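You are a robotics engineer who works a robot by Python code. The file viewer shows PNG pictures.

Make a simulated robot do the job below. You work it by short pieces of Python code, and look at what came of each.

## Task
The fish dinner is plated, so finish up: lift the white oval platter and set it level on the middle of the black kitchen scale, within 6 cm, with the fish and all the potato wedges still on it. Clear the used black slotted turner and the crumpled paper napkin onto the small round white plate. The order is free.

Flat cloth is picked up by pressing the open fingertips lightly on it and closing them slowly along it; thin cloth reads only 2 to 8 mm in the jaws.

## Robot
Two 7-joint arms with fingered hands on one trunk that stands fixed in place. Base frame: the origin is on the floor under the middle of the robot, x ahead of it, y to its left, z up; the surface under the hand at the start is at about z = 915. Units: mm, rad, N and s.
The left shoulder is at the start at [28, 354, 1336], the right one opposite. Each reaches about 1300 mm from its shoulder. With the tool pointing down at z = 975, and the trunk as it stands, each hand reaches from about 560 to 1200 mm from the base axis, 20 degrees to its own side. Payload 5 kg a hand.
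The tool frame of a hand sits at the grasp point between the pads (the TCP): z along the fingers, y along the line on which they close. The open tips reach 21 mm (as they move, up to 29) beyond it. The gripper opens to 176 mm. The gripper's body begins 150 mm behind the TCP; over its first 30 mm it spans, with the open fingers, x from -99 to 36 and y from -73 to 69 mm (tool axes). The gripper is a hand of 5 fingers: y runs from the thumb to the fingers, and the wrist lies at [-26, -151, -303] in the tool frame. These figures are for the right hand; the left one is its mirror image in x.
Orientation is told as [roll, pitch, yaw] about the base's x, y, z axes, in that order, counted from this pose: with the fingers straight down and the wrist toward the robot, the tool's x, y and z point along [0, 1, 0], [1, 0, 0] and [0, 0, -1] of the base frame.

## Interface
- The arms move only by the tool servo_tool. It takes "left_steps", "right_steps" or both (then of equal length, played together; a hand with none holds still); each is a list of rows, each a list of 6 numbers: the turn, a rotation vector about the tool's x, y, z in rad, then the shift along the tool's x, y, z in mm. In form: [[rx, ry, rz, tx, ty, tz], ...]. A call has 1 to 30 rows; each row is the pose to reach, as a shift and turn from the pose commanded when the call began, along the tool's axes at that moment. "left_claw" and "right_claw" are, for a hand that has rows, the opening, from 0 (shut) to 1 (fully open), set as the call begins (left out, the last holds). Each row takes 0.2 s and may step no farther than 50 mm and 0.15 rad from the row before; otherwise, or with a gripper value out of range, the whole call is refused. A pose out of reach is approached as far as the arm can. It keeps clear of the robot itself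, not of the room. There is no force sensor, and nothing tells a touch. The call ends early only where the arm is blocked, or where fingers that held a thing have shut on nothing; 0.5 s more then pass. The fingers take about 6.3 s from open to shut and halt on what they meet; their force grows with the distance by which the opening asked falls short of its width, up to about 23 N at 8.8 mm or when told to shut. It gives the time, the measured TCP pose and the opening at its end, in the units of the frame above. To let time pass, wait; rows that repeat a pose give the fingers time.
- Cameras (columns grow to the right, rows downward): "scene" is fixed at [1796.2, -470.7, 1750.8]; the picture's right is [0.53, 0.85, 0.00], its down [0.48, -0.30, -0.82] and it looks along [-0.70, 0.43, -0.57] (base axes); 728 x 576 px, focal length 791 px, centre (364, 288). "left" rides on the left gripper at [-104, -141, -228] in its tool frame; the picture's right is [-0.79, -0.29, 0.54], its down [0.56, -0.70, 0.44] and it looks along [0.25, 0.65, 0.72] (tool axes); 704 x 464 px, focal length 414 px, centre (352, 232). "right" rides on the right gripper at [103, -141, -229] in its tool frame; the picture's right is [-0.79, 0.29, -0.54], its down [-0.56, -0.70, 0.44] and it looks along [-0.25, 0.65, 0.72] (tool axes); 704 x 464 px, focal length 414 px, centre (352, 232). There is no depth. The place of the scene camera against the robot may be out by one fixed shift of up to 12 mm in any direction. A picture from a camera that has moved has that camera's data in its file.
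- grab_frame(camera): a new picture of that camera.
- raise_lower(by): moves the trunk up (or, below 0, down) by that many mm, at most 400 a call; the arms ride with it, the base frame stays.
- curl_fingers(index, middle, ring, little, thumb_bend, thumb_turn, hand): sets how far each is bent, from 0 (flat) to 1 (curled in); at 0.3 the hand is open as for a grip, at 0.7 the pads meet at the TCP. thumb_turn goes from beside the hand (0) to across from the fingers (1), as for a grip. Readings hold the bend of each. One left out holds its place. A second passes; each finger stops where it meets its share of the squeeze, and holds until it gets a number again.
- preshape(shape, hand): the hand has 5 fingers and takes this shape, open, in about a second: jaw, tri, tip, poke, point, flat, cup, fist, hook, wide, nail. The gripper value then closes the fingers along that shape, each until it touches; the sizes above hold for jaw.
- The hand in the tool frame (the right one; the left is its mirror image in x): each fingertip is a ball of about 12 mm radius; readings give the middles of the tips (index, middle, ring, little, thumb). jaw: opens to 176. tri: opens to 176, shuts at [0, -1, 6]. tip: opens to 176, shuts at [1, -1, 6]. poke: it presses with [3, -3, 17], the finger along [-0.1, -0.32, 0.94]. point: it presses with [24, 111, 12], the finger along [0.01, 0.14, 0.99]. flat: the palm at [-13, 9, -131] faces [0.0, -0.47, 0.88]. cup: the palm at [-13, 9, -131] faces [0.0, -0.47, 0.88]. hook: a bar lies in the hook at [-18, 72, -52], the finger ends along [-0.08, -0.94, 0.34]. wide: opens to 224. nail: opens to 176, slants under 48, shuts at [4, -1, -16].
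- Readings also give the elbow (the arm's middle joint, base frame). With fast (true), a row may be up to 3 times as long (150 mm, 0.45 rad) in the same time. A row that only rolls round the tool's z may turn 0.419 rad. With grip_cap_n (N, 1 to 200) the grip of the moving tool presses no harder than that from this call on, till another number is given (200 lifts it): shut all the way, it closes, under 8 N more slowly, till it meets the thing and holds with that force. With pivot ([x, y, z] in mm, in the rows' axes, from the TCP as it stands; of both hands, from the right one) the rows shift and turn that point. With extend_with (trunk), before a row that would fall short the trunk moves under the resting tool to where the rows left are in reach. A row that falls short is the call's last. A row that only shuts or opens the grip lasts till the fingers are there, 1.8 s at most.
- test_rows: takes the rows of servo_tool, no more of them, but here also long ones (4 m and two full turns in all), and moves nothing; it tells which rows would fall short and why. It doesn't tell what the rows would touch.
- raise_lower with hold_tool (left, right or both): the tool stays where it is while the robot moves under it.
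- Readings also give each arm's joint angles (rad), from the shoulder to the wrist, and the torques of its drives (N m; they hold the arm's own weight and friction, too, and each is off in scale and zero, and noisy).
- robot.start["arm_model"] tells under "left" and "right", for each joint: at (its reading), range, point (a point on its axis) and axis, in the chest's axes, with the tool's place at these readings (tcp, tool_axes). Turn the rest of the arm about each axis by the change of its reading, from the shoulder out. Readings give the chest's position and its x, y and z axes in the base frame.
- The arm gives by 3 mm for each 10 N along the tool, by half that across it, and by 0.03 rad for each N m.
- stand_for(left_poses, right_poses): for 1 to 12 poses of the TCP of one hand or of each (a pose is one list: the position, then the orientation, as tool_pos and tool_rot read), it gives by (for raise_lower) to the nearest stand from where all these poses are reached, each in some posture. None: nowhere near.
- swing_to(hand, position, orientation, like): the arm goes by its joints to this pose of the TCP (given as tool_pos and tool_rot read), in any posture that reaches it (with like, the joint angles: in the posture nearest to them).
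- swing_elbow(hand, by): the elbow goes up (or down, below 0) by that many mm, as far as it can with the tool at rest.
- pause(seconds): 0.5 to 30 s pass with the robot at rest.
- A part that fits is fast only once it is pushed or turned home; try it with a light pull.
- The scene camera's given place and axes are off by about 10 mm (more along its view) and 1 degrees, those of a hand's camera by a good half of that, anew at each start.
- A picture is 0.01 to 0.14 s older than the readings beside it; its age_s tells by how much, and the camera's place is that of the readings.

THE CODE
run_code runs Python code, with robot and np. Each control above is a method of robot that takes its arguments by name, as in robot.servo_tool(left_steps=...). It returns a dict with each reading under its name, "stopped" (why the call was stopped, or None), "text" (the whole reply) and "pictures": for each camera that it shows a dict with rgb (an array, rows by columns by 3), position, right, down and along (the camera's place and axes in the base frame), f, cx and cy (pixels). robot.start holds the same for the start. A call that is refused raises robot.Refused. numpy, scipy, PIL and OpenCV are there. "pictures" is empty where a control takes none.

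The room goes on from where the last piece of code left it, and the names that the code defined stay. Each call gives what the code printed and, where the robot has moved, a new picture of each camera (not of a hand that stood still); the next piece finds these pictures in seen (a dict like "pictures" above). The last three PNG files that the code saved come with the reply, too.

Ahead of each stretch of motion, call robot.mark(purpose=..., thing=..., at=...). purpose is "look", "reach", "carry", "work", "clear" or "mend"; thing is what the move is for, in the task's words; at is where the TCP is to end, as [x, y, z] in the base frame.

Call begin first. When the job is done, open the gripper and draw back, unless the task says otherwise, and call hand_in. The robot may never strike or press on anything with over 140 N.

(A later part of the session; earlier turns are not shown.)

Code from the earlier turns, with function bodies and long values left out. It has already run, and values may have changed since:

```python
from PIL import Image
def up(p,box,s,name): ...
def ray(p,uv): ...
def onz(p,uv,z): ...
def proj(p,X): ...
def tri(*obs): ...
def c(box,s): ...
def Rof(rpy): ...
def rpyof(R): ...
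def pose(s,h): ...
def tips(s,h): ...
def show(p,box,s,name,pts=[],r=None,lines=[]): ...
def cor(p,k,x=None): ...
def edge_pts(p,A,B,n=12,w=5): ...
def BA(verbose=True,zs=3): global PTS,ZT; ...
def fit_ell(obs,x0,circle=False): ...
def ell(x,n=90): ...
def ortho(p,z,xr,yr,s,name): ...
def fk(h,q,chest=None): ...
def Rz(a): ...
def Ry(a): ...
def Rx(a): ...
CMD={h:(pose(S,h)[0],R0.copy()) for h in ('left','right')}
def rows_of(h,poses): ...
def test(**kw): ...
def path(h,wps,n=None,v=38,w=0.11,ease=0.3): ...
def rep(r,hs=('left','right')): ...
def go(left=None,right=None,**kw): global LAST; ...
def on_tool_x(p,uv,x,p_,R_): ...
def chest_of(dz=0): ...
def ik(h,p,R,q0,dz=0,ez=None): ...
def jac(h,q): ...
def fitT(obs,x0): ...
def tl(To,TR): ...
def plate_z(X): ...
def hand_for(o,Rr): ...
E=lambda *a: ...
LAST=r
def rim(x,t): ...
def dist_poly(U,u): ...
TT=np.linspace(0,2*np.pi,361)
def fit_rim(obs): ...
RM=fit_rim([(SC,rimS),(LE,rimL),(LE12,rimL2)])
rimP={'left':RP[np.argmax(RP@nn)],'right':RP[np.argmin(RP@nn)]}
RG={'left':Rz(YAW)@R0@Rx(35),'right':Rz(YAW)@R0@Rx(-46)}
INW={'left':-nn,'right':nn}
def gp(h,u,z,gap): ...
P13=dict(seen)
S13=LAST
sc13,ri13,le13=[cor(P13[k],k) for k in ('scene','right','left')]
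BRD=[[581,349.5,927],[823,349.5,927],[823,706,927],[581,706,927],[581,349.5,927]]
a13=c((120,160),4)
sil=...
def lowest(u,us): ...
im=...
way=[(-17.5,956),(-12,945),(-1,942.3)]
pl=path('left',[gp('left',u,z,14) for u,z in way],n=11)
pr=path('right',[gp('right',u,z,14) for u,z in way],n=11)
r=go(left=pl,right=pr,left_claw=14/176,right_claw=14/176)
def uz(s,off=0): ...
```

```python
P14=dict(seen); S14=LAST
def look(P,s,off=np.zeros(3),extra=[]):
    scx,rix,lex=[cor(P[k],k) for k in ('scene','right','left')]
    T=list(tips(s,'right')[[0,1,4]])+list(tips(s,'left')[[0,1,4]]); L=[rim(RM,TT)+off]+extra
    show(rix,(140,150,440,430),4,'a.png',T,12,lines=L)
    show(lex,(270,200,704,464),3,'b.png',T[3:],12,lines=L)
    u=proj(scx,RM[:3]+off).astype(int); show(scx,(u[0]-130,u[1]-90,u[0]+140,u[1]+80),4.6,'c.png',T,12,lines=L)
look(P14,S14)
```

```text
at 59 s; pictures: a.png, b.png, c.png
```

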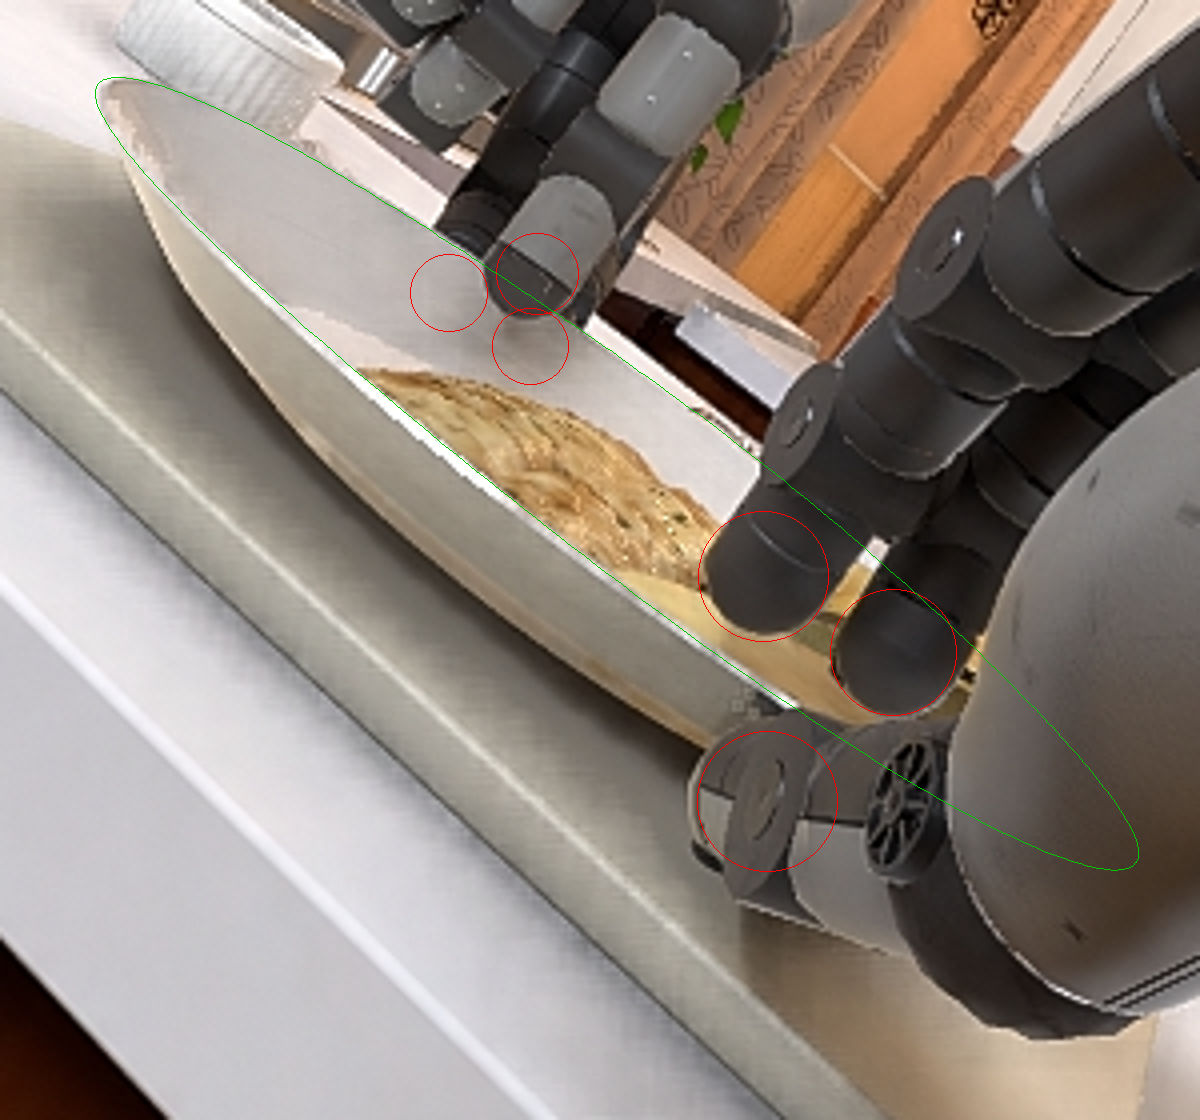

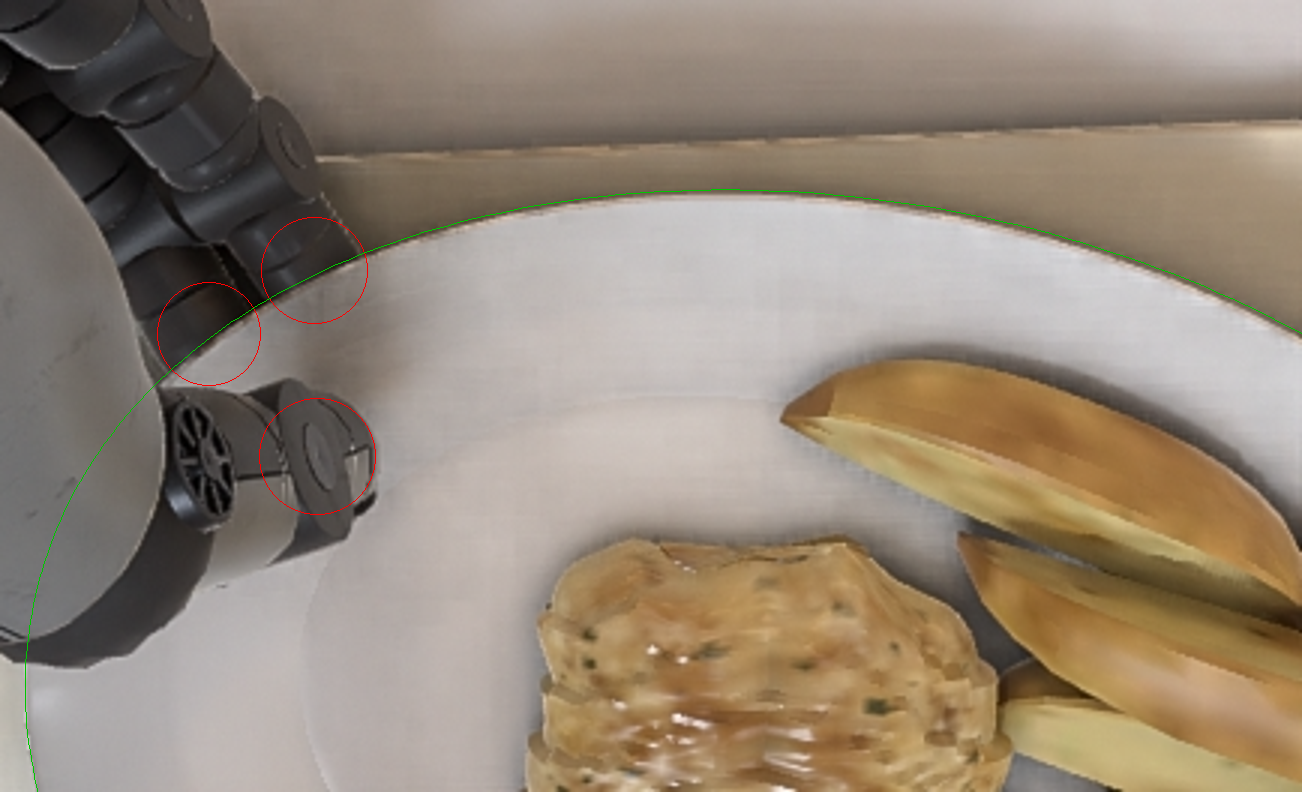

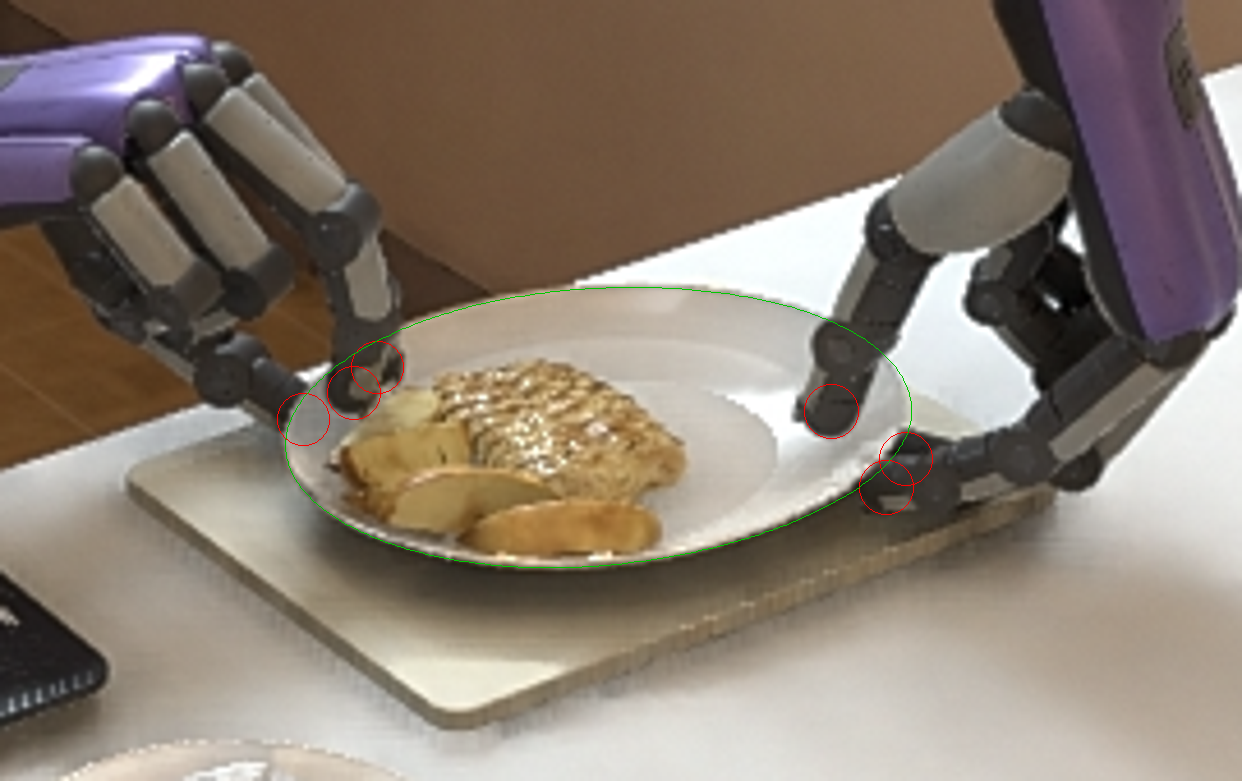

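```python
pl=path('left',[gp('left',1.5,941.2,14)],n=2); pr=path('right',[gp('right',2.5,942.3,14)],n=2)
r=go(left=pl,right=pr); uz(r)
r=go(left=[CMD['left']],right=[CMD['right']],left_claw=0,right_claw=0,grip_cap_n=200); uz(r)
```

```text
t 59.8 stopped None
left [781.1 616.9 957.7] err [-2.2  0.1 -0.3] [0.3 0.1 0.4] gap 13.4 [0.67, 0.67, 0.95, 0.96, 0.67, 1.0]
 tips [[-15.0, 18.8, 6.3], [15.0, 19.9, 6.5], [44.5, -12.4, -97.0], [63.7, -14.1, -108.0], [-0.5, -20.9, 5.1]]
 base [[798.9, 610.2, 941.7], [784.1, 636.3, 941.1], [797.2, 678.0, 1044.6], [791.5, 697.0, 1054.7], [764.2, 606.1, 965.5]]
 q [1.035, 0.852, -0.965, 1.138, 1.15, -1.545, 0.716] tq [66.93, 21.26, 26.94, 13.41, -0.49, 0.94, 0.07] elbow [334.6, 709.6, 1313.1]
right [616.6 442.  962.1] err [-0.7 -1.6  1.4] [-0.3 -0.2 -0.3] gap 14.0 [0.66, 0.67, 0.95, 0.96, 0.67, 1.0]
 tips [[14.9, 18.7, 7.6], [-15.2, 20.2, 7.2], [-43.3, -13.6, -97.2], [-63.5, -14.9, -107.8], [0.5, -21.8, 5.0]]
 base [[625.0, 464.2, 970.2], [640.8, 438.7, 971.7], [569.9, 364.8, 1020.1], [572.7, 343.1, 1026.6], [606.5, 436.5, 942.9]]
 q [0.703, -0.23, -1.611, 1.342, -0.75, -1.07, 1.525] tq [41.0, -55.32, 12.53, 20.72, -6.47, 0.41, 0.03] elbow [328.5, -204.1, 1107.9]
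left u [ 3.2  2.6 35.2] z [941.7 941.1 965.5]
right u [30.5 31.1  0.4] z [970.2 971.7 942.9]
t 61.1 stopped None
left [781.3 618.2 956.9] err [-2.   1.4 -1.1] [0.3 0.2 0.2] gap 4.4 [0.68, 0.69, 0.98, 0.99, 0.71, 1.0]
 tips [[-14.2, 15.7, 7.2], [15.4, 15.5, 6.1], [44.2, -11.9, -103.8], [62.8, -12.9, -113.9], [-0.6, -9.1, 4.6]]
 base [[796.0, 610.6, 941.9], [781.2, 636.2, 943.1], [801.6, 681.3, 1049.0], [796.3, 699.7, 1058.0], [773.0, 612.5, 958.3]]
 q [1.037, 0.85, -0.965, 1.131, 1.152, -1.545, 0.712] tq [68.95, 20.53, 26.43, 14.05, 0.66, 0.28, -0.17] elbow [335.6, 709.0, 1311.9]
right [617.6 442.1 959.5] err [ 0.3 -1.5 -1.2] [-0.2  0.1 -0. ] gap 3.0 [0.71, 0.71, 0.98, 0.99, 0.68, 1.0]
 tips [[14.2, 7.1, 5.9], [-15.9, 8.8, 4.5], [-42.9, -13.0, -103.8], [-63.0, -13.3, -114.9], [0.4, -17.6, 5.6]]
 base [[618.3, 459.0, 960.4], [633.8, 433.2, 962.7], [567.6, 362.8, 1022.7], [570.8, 341.4, 1030.3], [610.3, 438.2, 943.0]]
 q [0.702, -0.229, -1.613, 1.337, -0.754, -1.068, 1.532] tq [40.92, -60.76, 14.73, 24.64, -7.76, 0.76, 0.2] elbow [328.5, -204.1, 1107.9]
left u [ 5.5  5.2 24.4] z [941.9 943.1 958.3]
right u [22.  22.2  4.6] z [960.4 962.7 943. ]
at 61 s; pictures: scene, right, left
```

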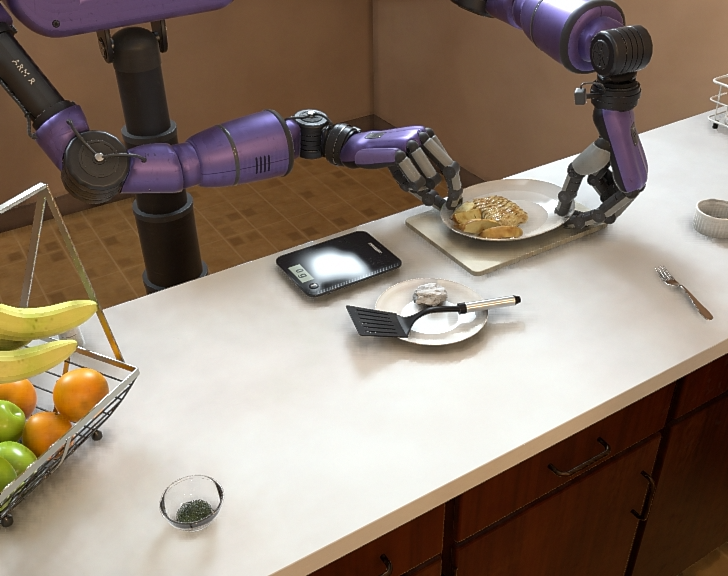

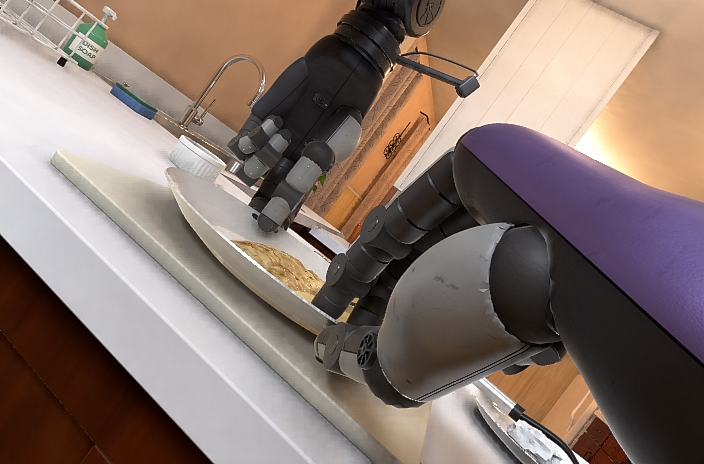

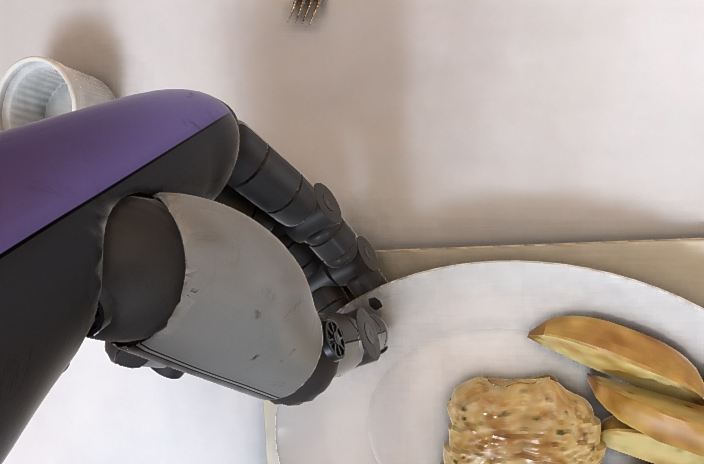

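```python
P15=dict(seen); S15=LAST
G0={h:CMD[h][0].copy() for h in CMD}
GOAL=np.array([646-RM[0],163-RM[1],0])
robot.mark(purpose='carry',thing='white oval platter',at=(G0['right']+GOAL+[0,0,5]).tolist())
def both(offs,n,ease=0.4):
    pr=path('right',[(G0['right']+np.array(o,float),RG['right']) for o in offs],n=n,ease=ease)
    return [(p-G0['right']+G0['left'],RG['left']) for p,R in pr],pr
pl,pr=both([[0,0,25]],7)
r=go(left=pl,right=pr); uz(r,np.array([0,0,25]))
P16={k:robot.grab_frame(camera=k)['pictures'][k] for k in ('scene','left','right')}; S16=r
look(P16,S16,np.array([0,0,25.]))
```

```text
t 62.8 stopped None
left [782.9 618.6 980.5] err [-0.4  1.8 -2.5] [0.4 0.2 0. ] gap 4.2 [0.68, 0.69, 1.0, 1.0, 0.71, 1.0]
 tips [[-14.2, 15.7, 7.2], [15.4, 14.9, 6.5], [44.1, -8.5, -114.7], [65.1, -10.0, -122.2], [-0.6, -9.1, 4.6]]
 base [[797.6, 611.0, 965.5], [782.3, 636.3, 966.8], [811.3, 685.8, 1079.7], [803.2, 705.4, 1086.9], [774.5, 612.9, 981.9]]
 q [1.058, 0.859, -0.956, 1.152, 1.154, -1.581, 0.714] tq [68.89, 20.16, 27.0, 14.23, 0.94, 0.0, -0.06] elbow [335.9, 712.3, 1320.8]
right [618.1 442.4 983.2] err [ 0.8 -1.2 -2.5] [-0.3  0.1 -0.3] gap 2.3 [0.71, 0.71, 1.0, 1.0, 0.68, 1.0]
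 tips [[14.8, 7.1, 6.5], [-16.0, 8.5, 5.5], [-44.0, -8.6, -113.9], [-65.2, -8.9, -123.3], [0.4, -17.6, 5.6]]
 base [[618.9, 460.0, 983.7], [634.7, 433.6, 985.5], [564.7, 360.3, 1056.6], [569.5, 338.5, 1063.0], [610.8, 438.5, 966.7]]
 q [0.721, -0.227, -1.6, 1.382, -0.716, -1.091, 1.491] tq [43.56, -58.97, 15.07, 26.01, -8.41, 1.05, 0.23] elbow [332.3, -205.4, 1114.6]
left u [ 4.   4.2 22.8] z [940.5 941.8 956.9]
right u [23.1 23.2  5.2] z [958.7 960.5 941.7]
at 63 s; pictures: scene, right, left, a.png, b.png, c.png
```

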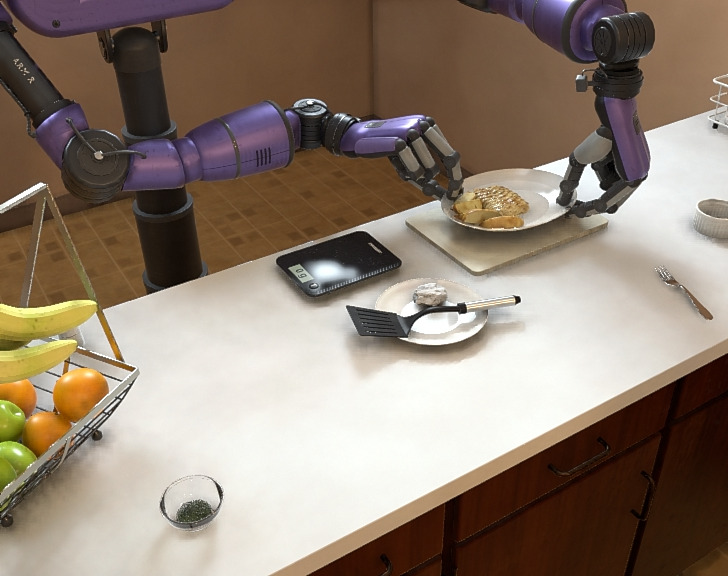

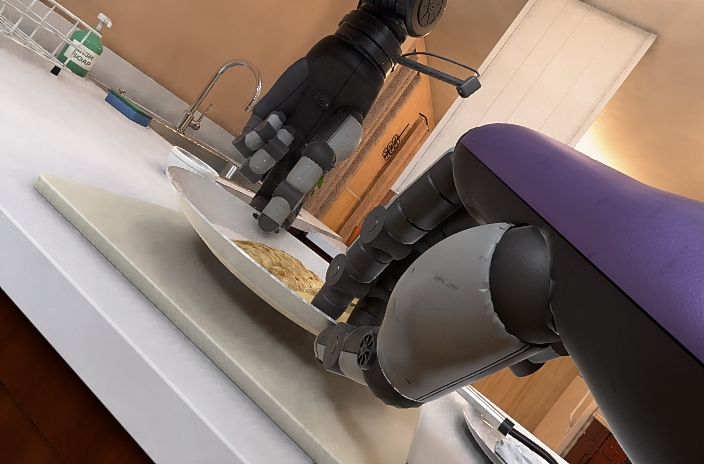

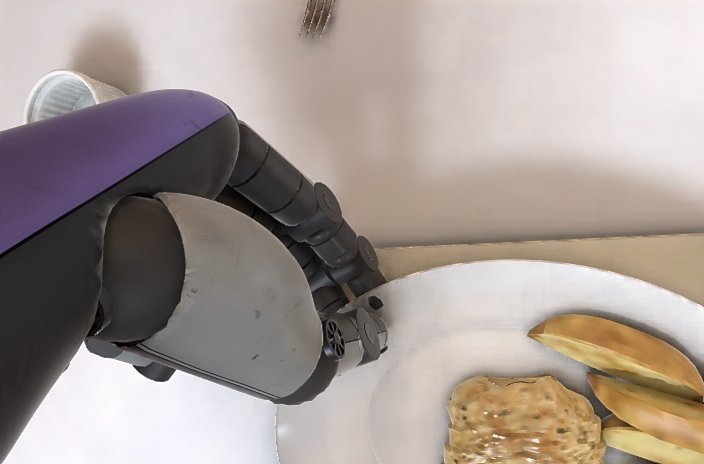

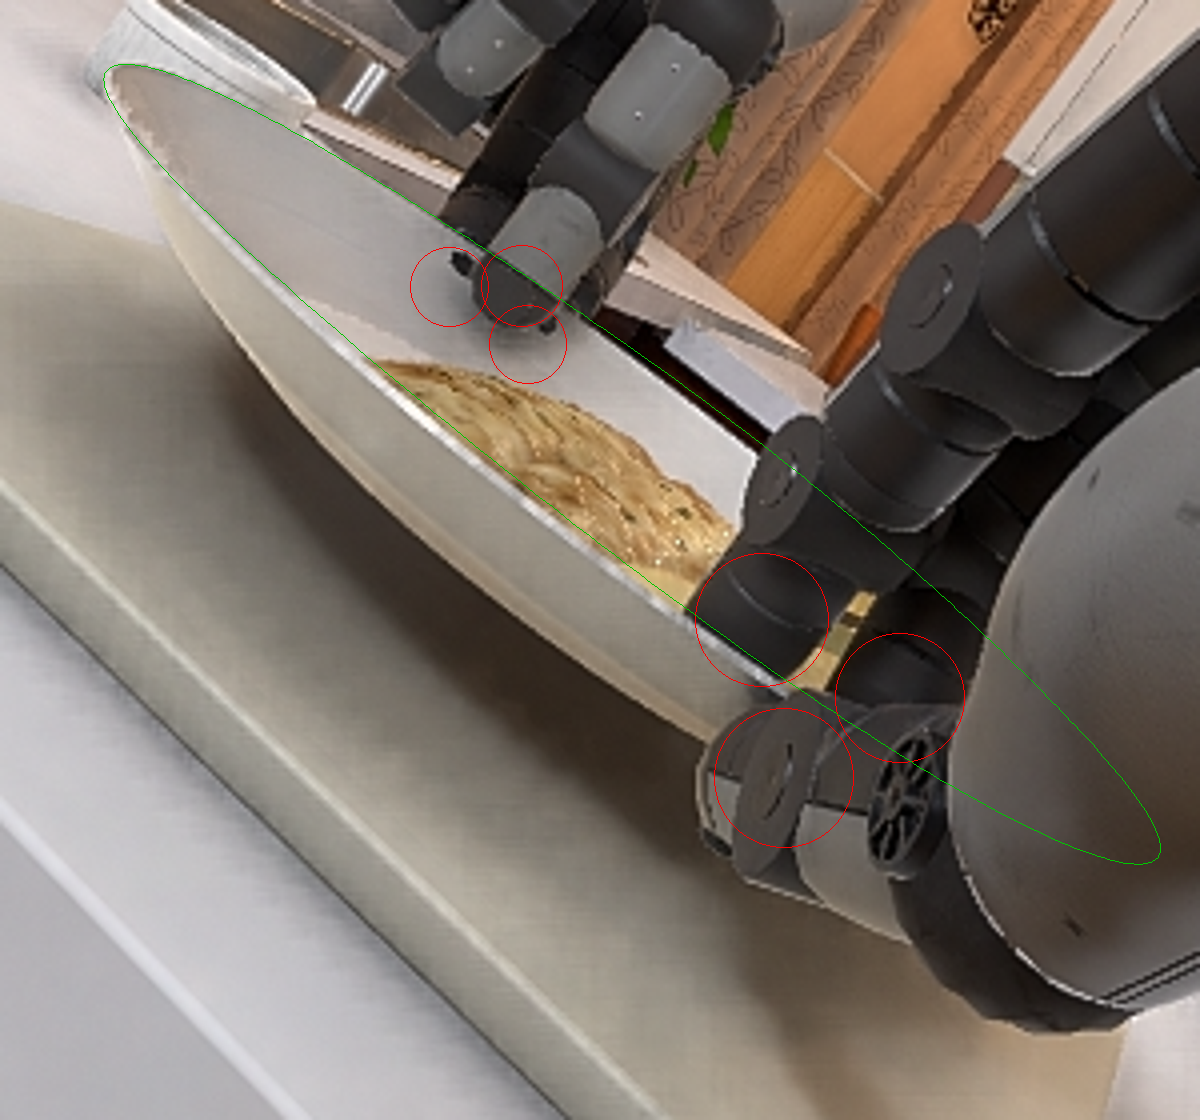

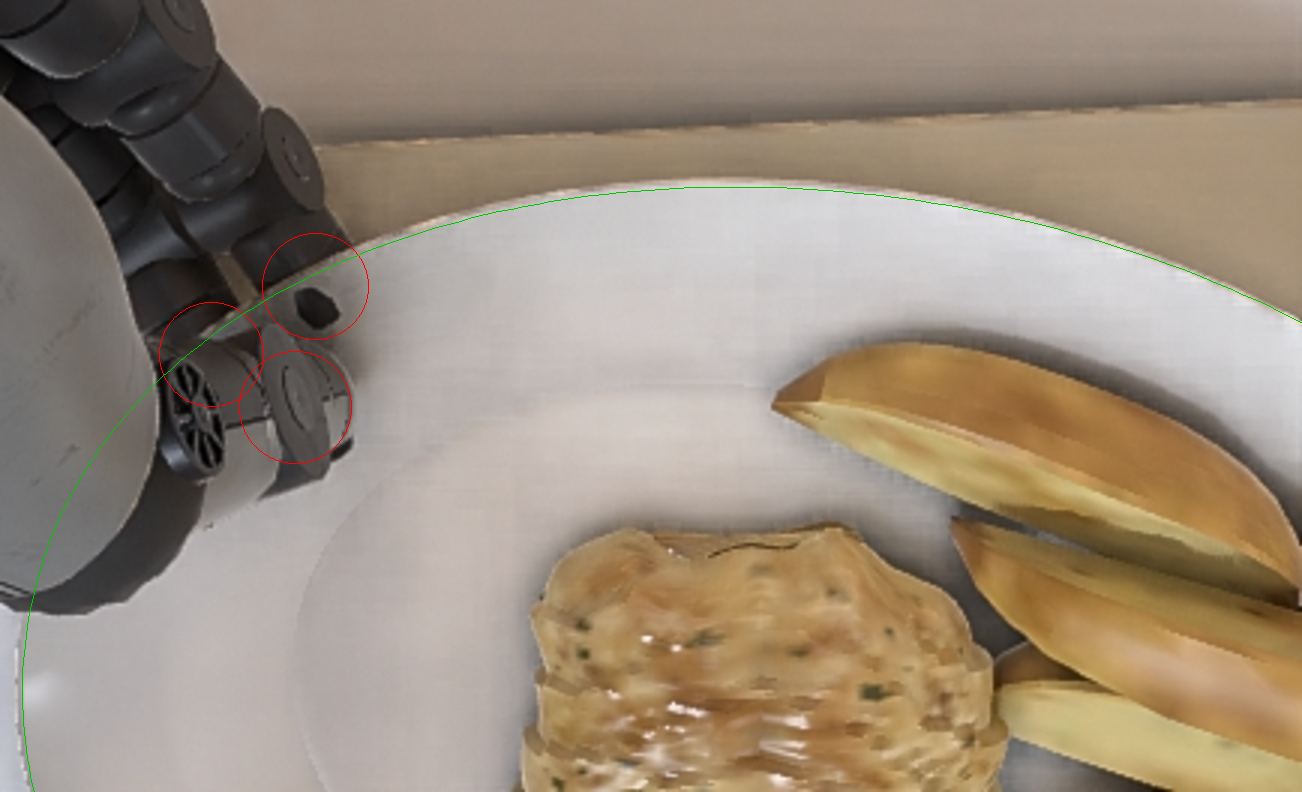

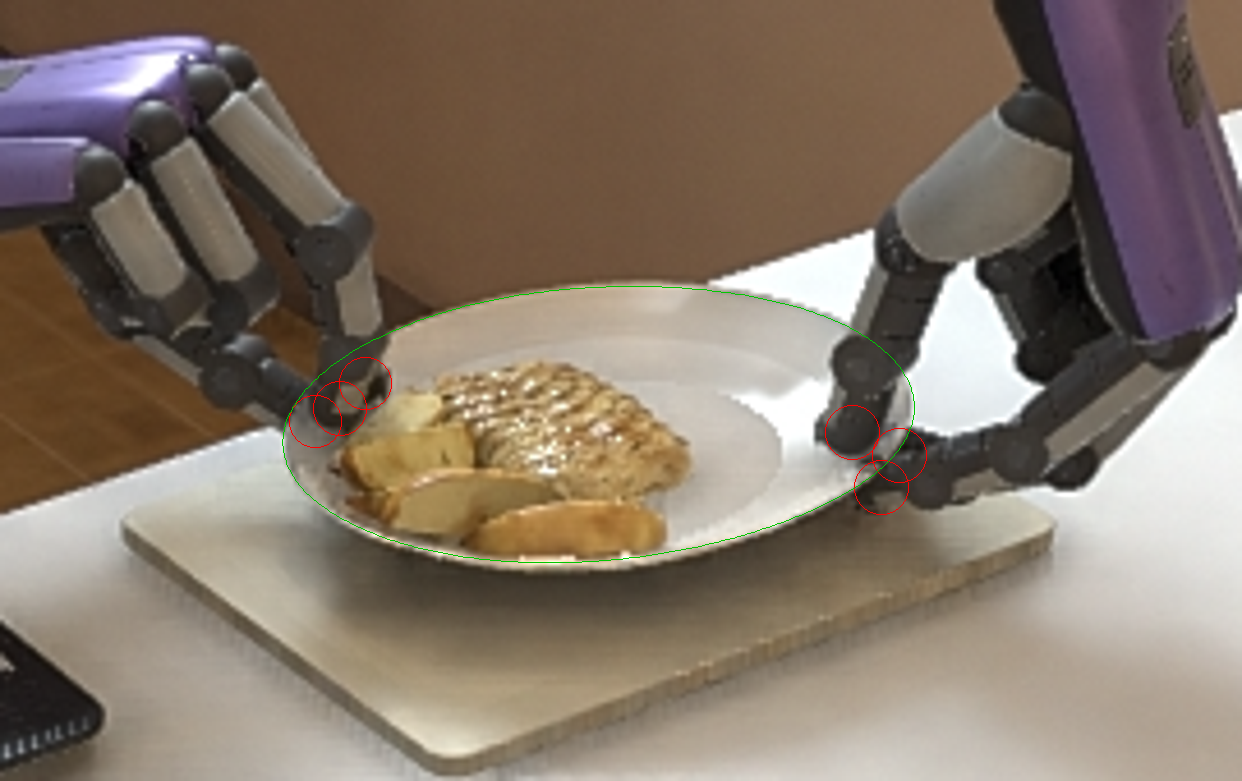

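```python
GOAL=np.array([646-RM[0]-2.5,163-RM[1]-1,0])
pl,pr=both([GOAL*0.25+[0,0,38],GOAL*0.8+[0,0,38],GOAL+[0,0,26]],30,ease=0.25)
tx=test(left=pl,right=pr); print(tx); assert 'short' not in tx
r=go(left=pl,right=pr); uz(r,GOAL+[0,0,26])
P17={k:robot.grab_frame(camera=k)['pictures'][k] for k in ('scene','left','right')}; S17=r
SCL=[[565,47,932],[727,47,932],[727,257,932],[565,257,932],[565,47,932]]
look(P17,S17,GOAL+[0,0,26.],[SCL])
```

```text
every row is in reach
left fingertips at the last pose, as now bent (base frame): [[740.0, 241.0, 968.0], [724.0, 266.0, 970.0], [753.0, 317.0, 1081.0], [745.0, 336.0, 1090.0], [716.0, 244.0, 985.0]]
right fingertips at the last pose, as now bent (base frame): [[561.0, 92.0, 988.0], [576.0, 66.0, 989.0], [507.0, -8.0, 1061.0], [512.0, -29.0, 1066.0], [553.0, 70.0, 971.0]]
t 69.2 stopped None
left [724.3 250.3 980.8] err [-2.2  1.7 -3.2] [ 0.5  0.4 -0.1] gap 4.0 [0.68, 0.69, 1.0, 1.0, 0.71, 1.0]
 tips [[-14.2, 15.7, 7.2], [15.4, 14.9, 6.5], [44.1, -8.5, -114.7], [65.1, -10.0, -122.2], [-0.6, -9.1, 4.6]]
 base [[738.9, 242.6, 965.7], [723.7, 268.0, 967.1], [753.2, 317.3, 1080.0], [745.2, 336.9, 1087.3], [715.9, 244.6, 982.3]]
 q [1.03, 0.59, -1.054, 1.564, 1.07, -1.731, 1.344] tq [68.62, 3.62, 29.0, 16.49, 0.89, 0.77, -0.01] elbow [399.0, 605.6, 1266.2]
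right [559.2  74.1 984.3] err [-1.3 -1.3 -2.4] [-0.1  0.2 -0.1] gap 2.4 [0.71, 0.71, 1.0, 1.0, 0.68, 1.0]
 tips [[14.8, 7.1, 6.5], [-16.0, 8.5, 5.5], [-44.0, -8.6, -113.9], [-65.2, -8.9, -123.3], [0.4, -17.6, 5.6]]
 base [[559.9, 91.7, 984.9], [575.8, 65.4, 986.6], [506.2, -8.4, 1057.6], [511.0, -30.2, 1063.9], [551.9, 70.2, 967.8]]
 q [0.67, 0.529, -1.646, 2.152, -0.819, -1.122, 1.506] tq [34.47, -17.32, 17.12, 28.6, -8.39, 0.96, 0.26] elbow [298.6, -574.1, 1119.3]
left u [ 5.7  5.8 24.4] z [939.7 941.1 956.3]
right u [21.2 21.4  3.3] z [958.9 960.6 941.8]
at 69 s; pictures: scene, right, left, a.png, b.png, c.png
```

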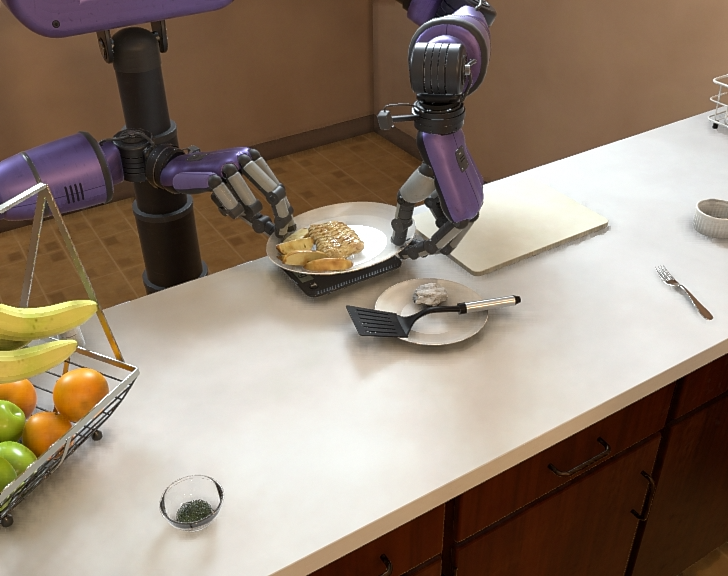

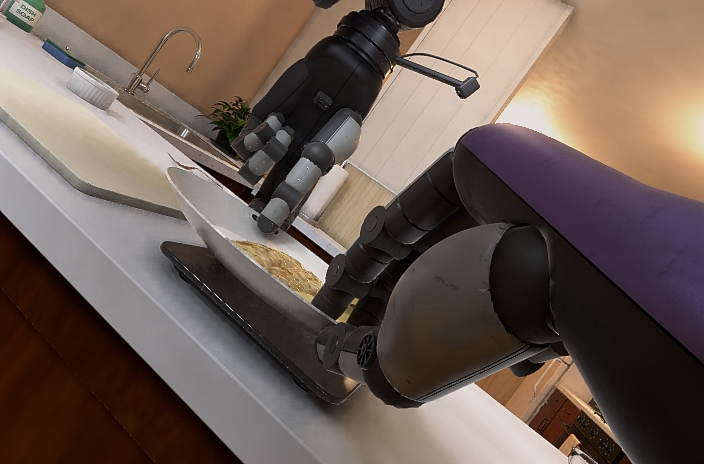

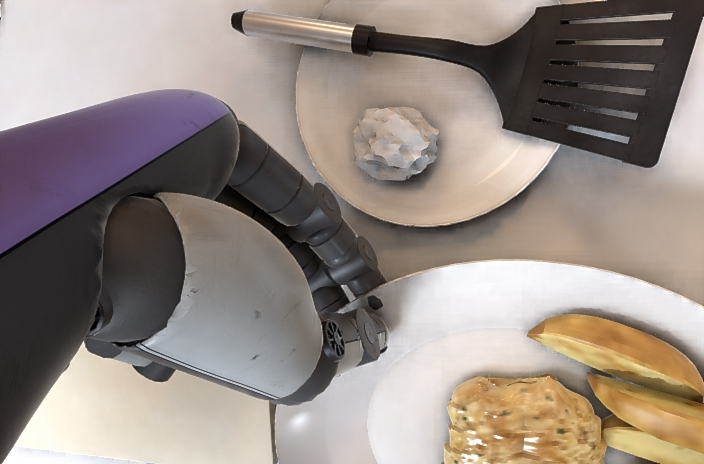

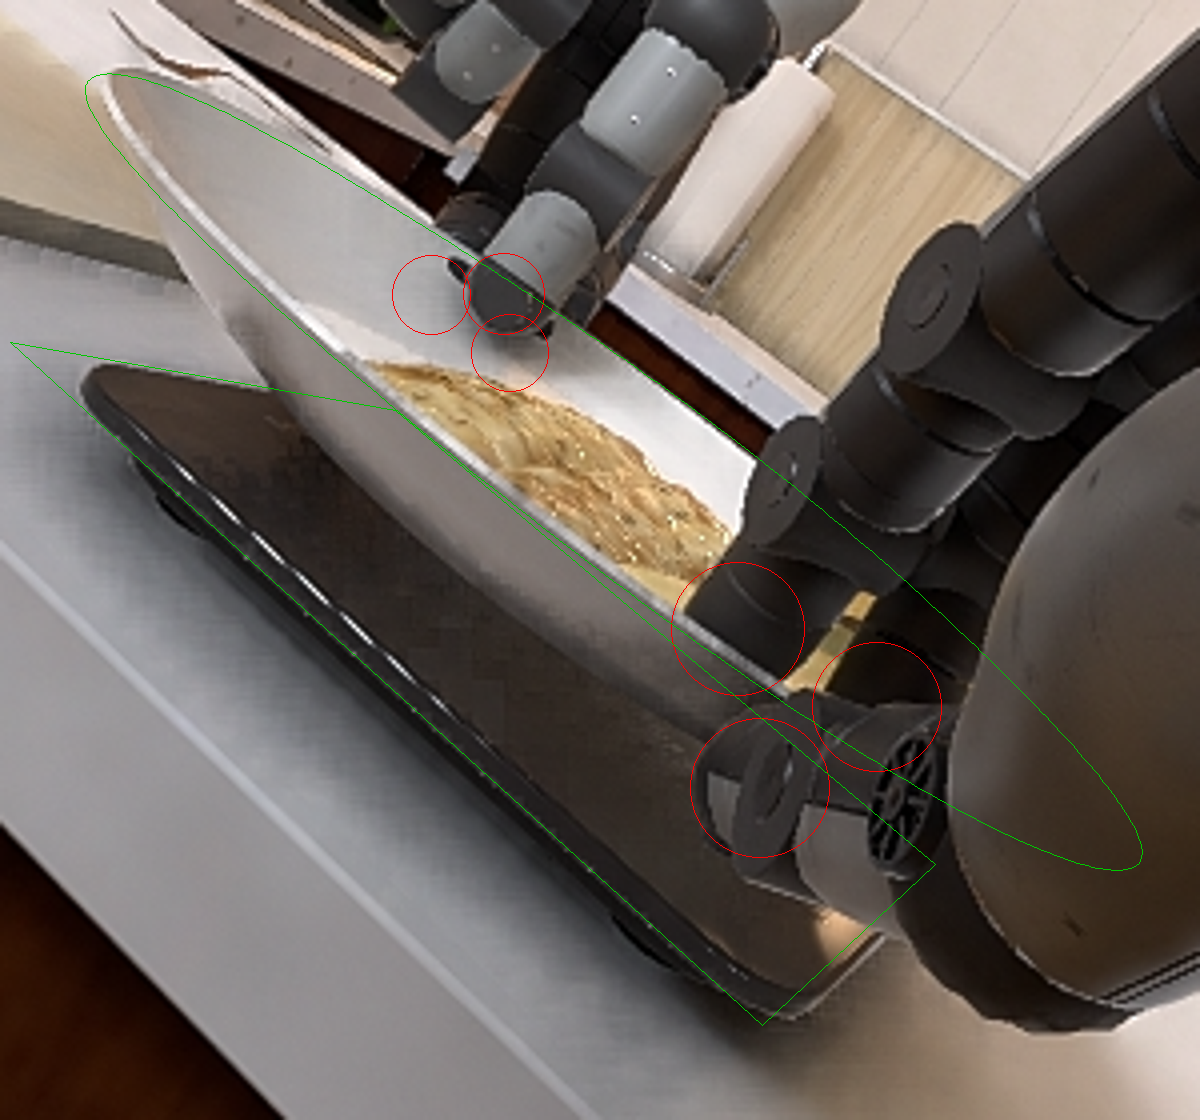

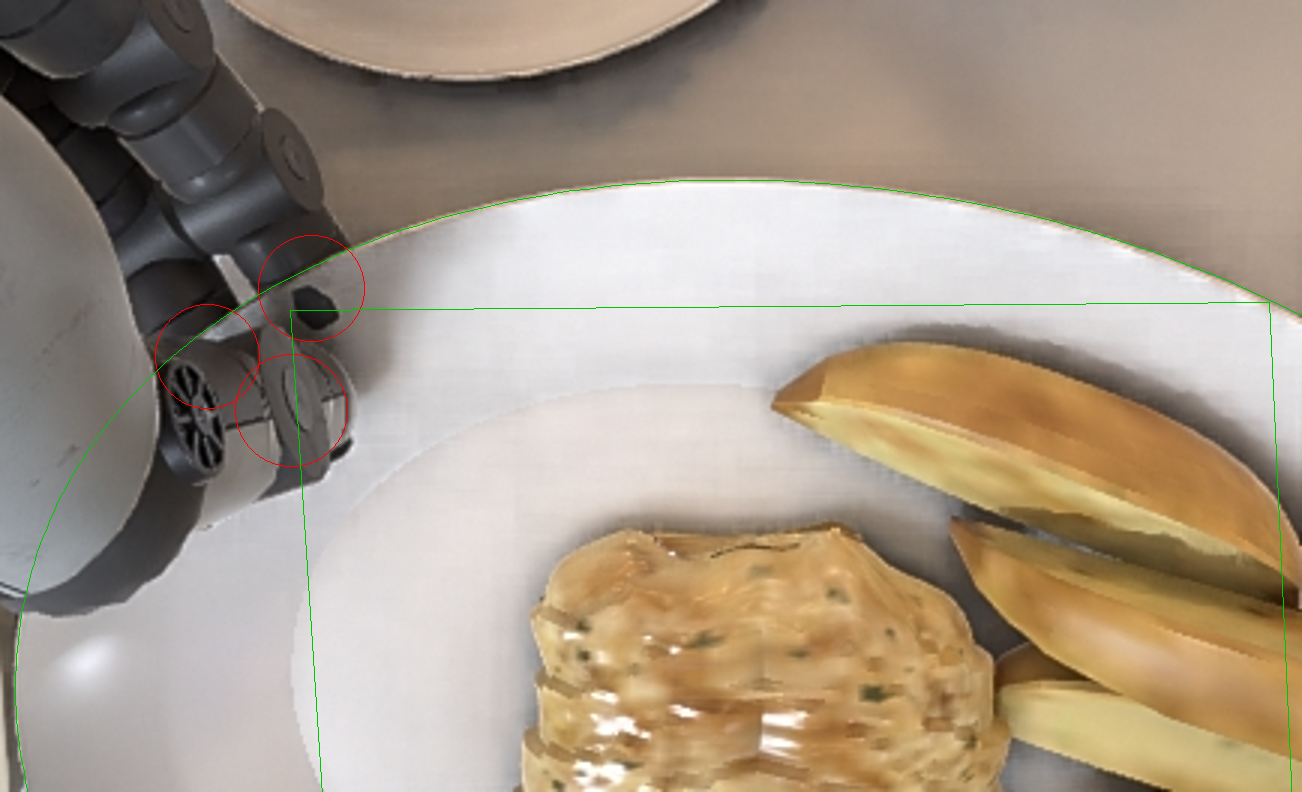

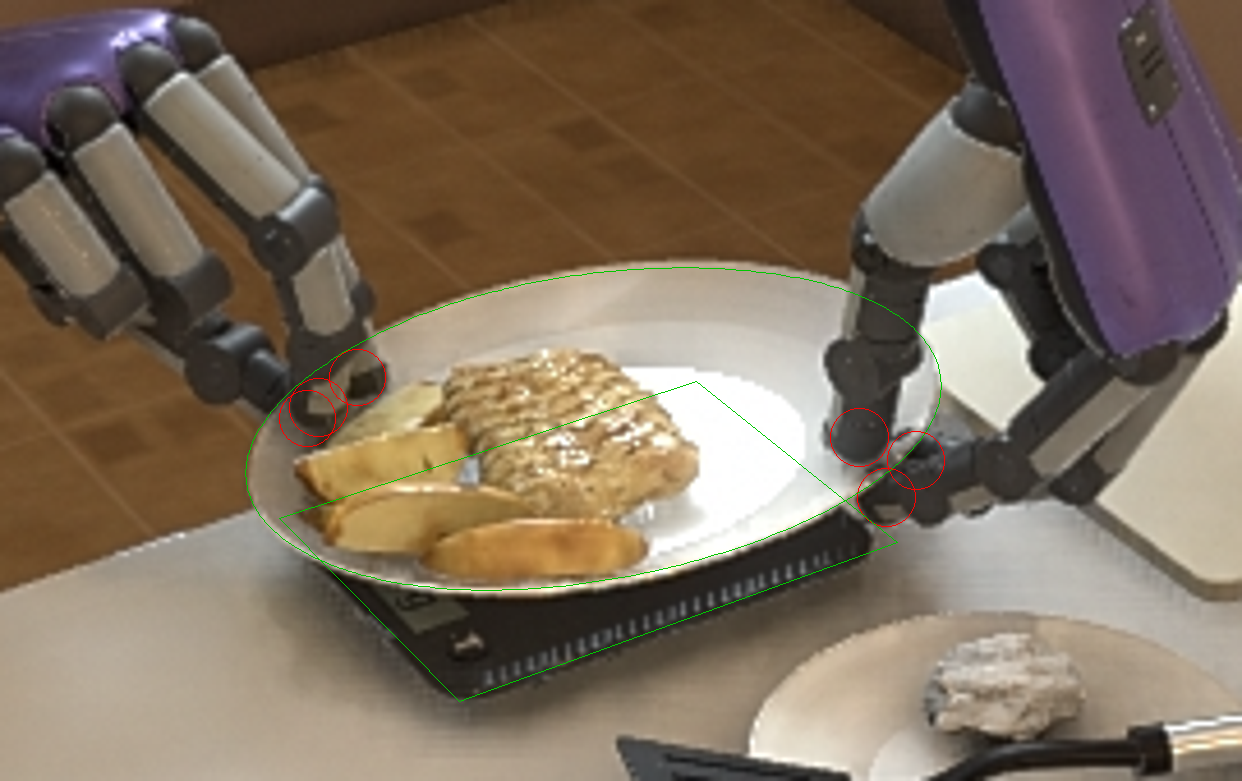

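```python
OFF=GOAL+[2,0,5.5]
pl,pr=both([OFF],8)
r=go(left=pl,right=pr); uz(r,OFF)
P18={k:robot.grab_frame(camera=k)['pictures'][k] for k in ('scene','left','right')}; S18=r
show(cor(P18['right'],'right'),(140,150,440,430),4,'a.png',tips(S18,'right')[[0,1,4]],12,lines=[SCL,rim(RM,TT)+OFF])
show(cor(P18['scene'],'scene'),(230,170,470,320),5,'b.png',lines=[SCL,rim(RM,TT)+OFF])
```

```text
t 71.1 stopped None
left [727.8 248.6 962.6] err [-0.7 -0.  -0.9] [ 0.4  0.3 -0.1] gap 5.3 [0.69, 0.69, 1.0, 1.0, 0.71, 1.0]
 tips [[-13.8, 14.2, 6.0], [16.0, 14.5, 6.3], [44.1, -8.5, -114.7], [65.1, -10.0, -122.2], [-0.9, -8.6, 3.3]]
 base [[741.8, 241.0, 949.4], [726.7, 266.7, 949.3], [756.6, 315.7, 1061.8], [748.6, 335.3, 1069.0], [720.6, 243.3, 964.8]]
 q [1.012, 0.583, -1.061, 1.543, 1.052, -1.703, 1.333] tq [66.88, 2.7, 28.72, 18.08, 0.96, 0.75, 0.02] elbow [395.7, 601.2, 1259.9]
right [561.2  72.7 965.8] err [-1.3 -2.7 -0.4] [-0.1  0.  -0.1] gap 2.3 [0.71, 0.71, 1.0, 1.0, 0.68, 1.0]
 tips [[14.8, 7.1, 6.5], [-16.0, 8.5, 5.5], [-44.0, -8.6, -113.9], [-65.2, -8.9, -123.3], [0.4, -17.6, 5.6]]
 base [[561.9, 90.3, 966.4], [577.8, 63.9, 968.1], [507.9, -9.8, 1038.9], [512.7, -31.6, 1045.2], [553.9, 68.8, 949.3]]
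 q [0.656, 0.527, -1.655, 2.112, -0.855, -1.105, 1.541] tq [35.27, -16.93, 16.12, 25.7, -7.31, 0.66, 0.39] elbow [291.3, -575.2, 1116.8]
left u [ 5.8  5.6 22.8] z [943.9 943.8 959.3]
right u [20.5 20.6  2.6] z [960.9 962.6 943.8]
at 71 s; pictures: scene, right, left, a.png, b.png
```

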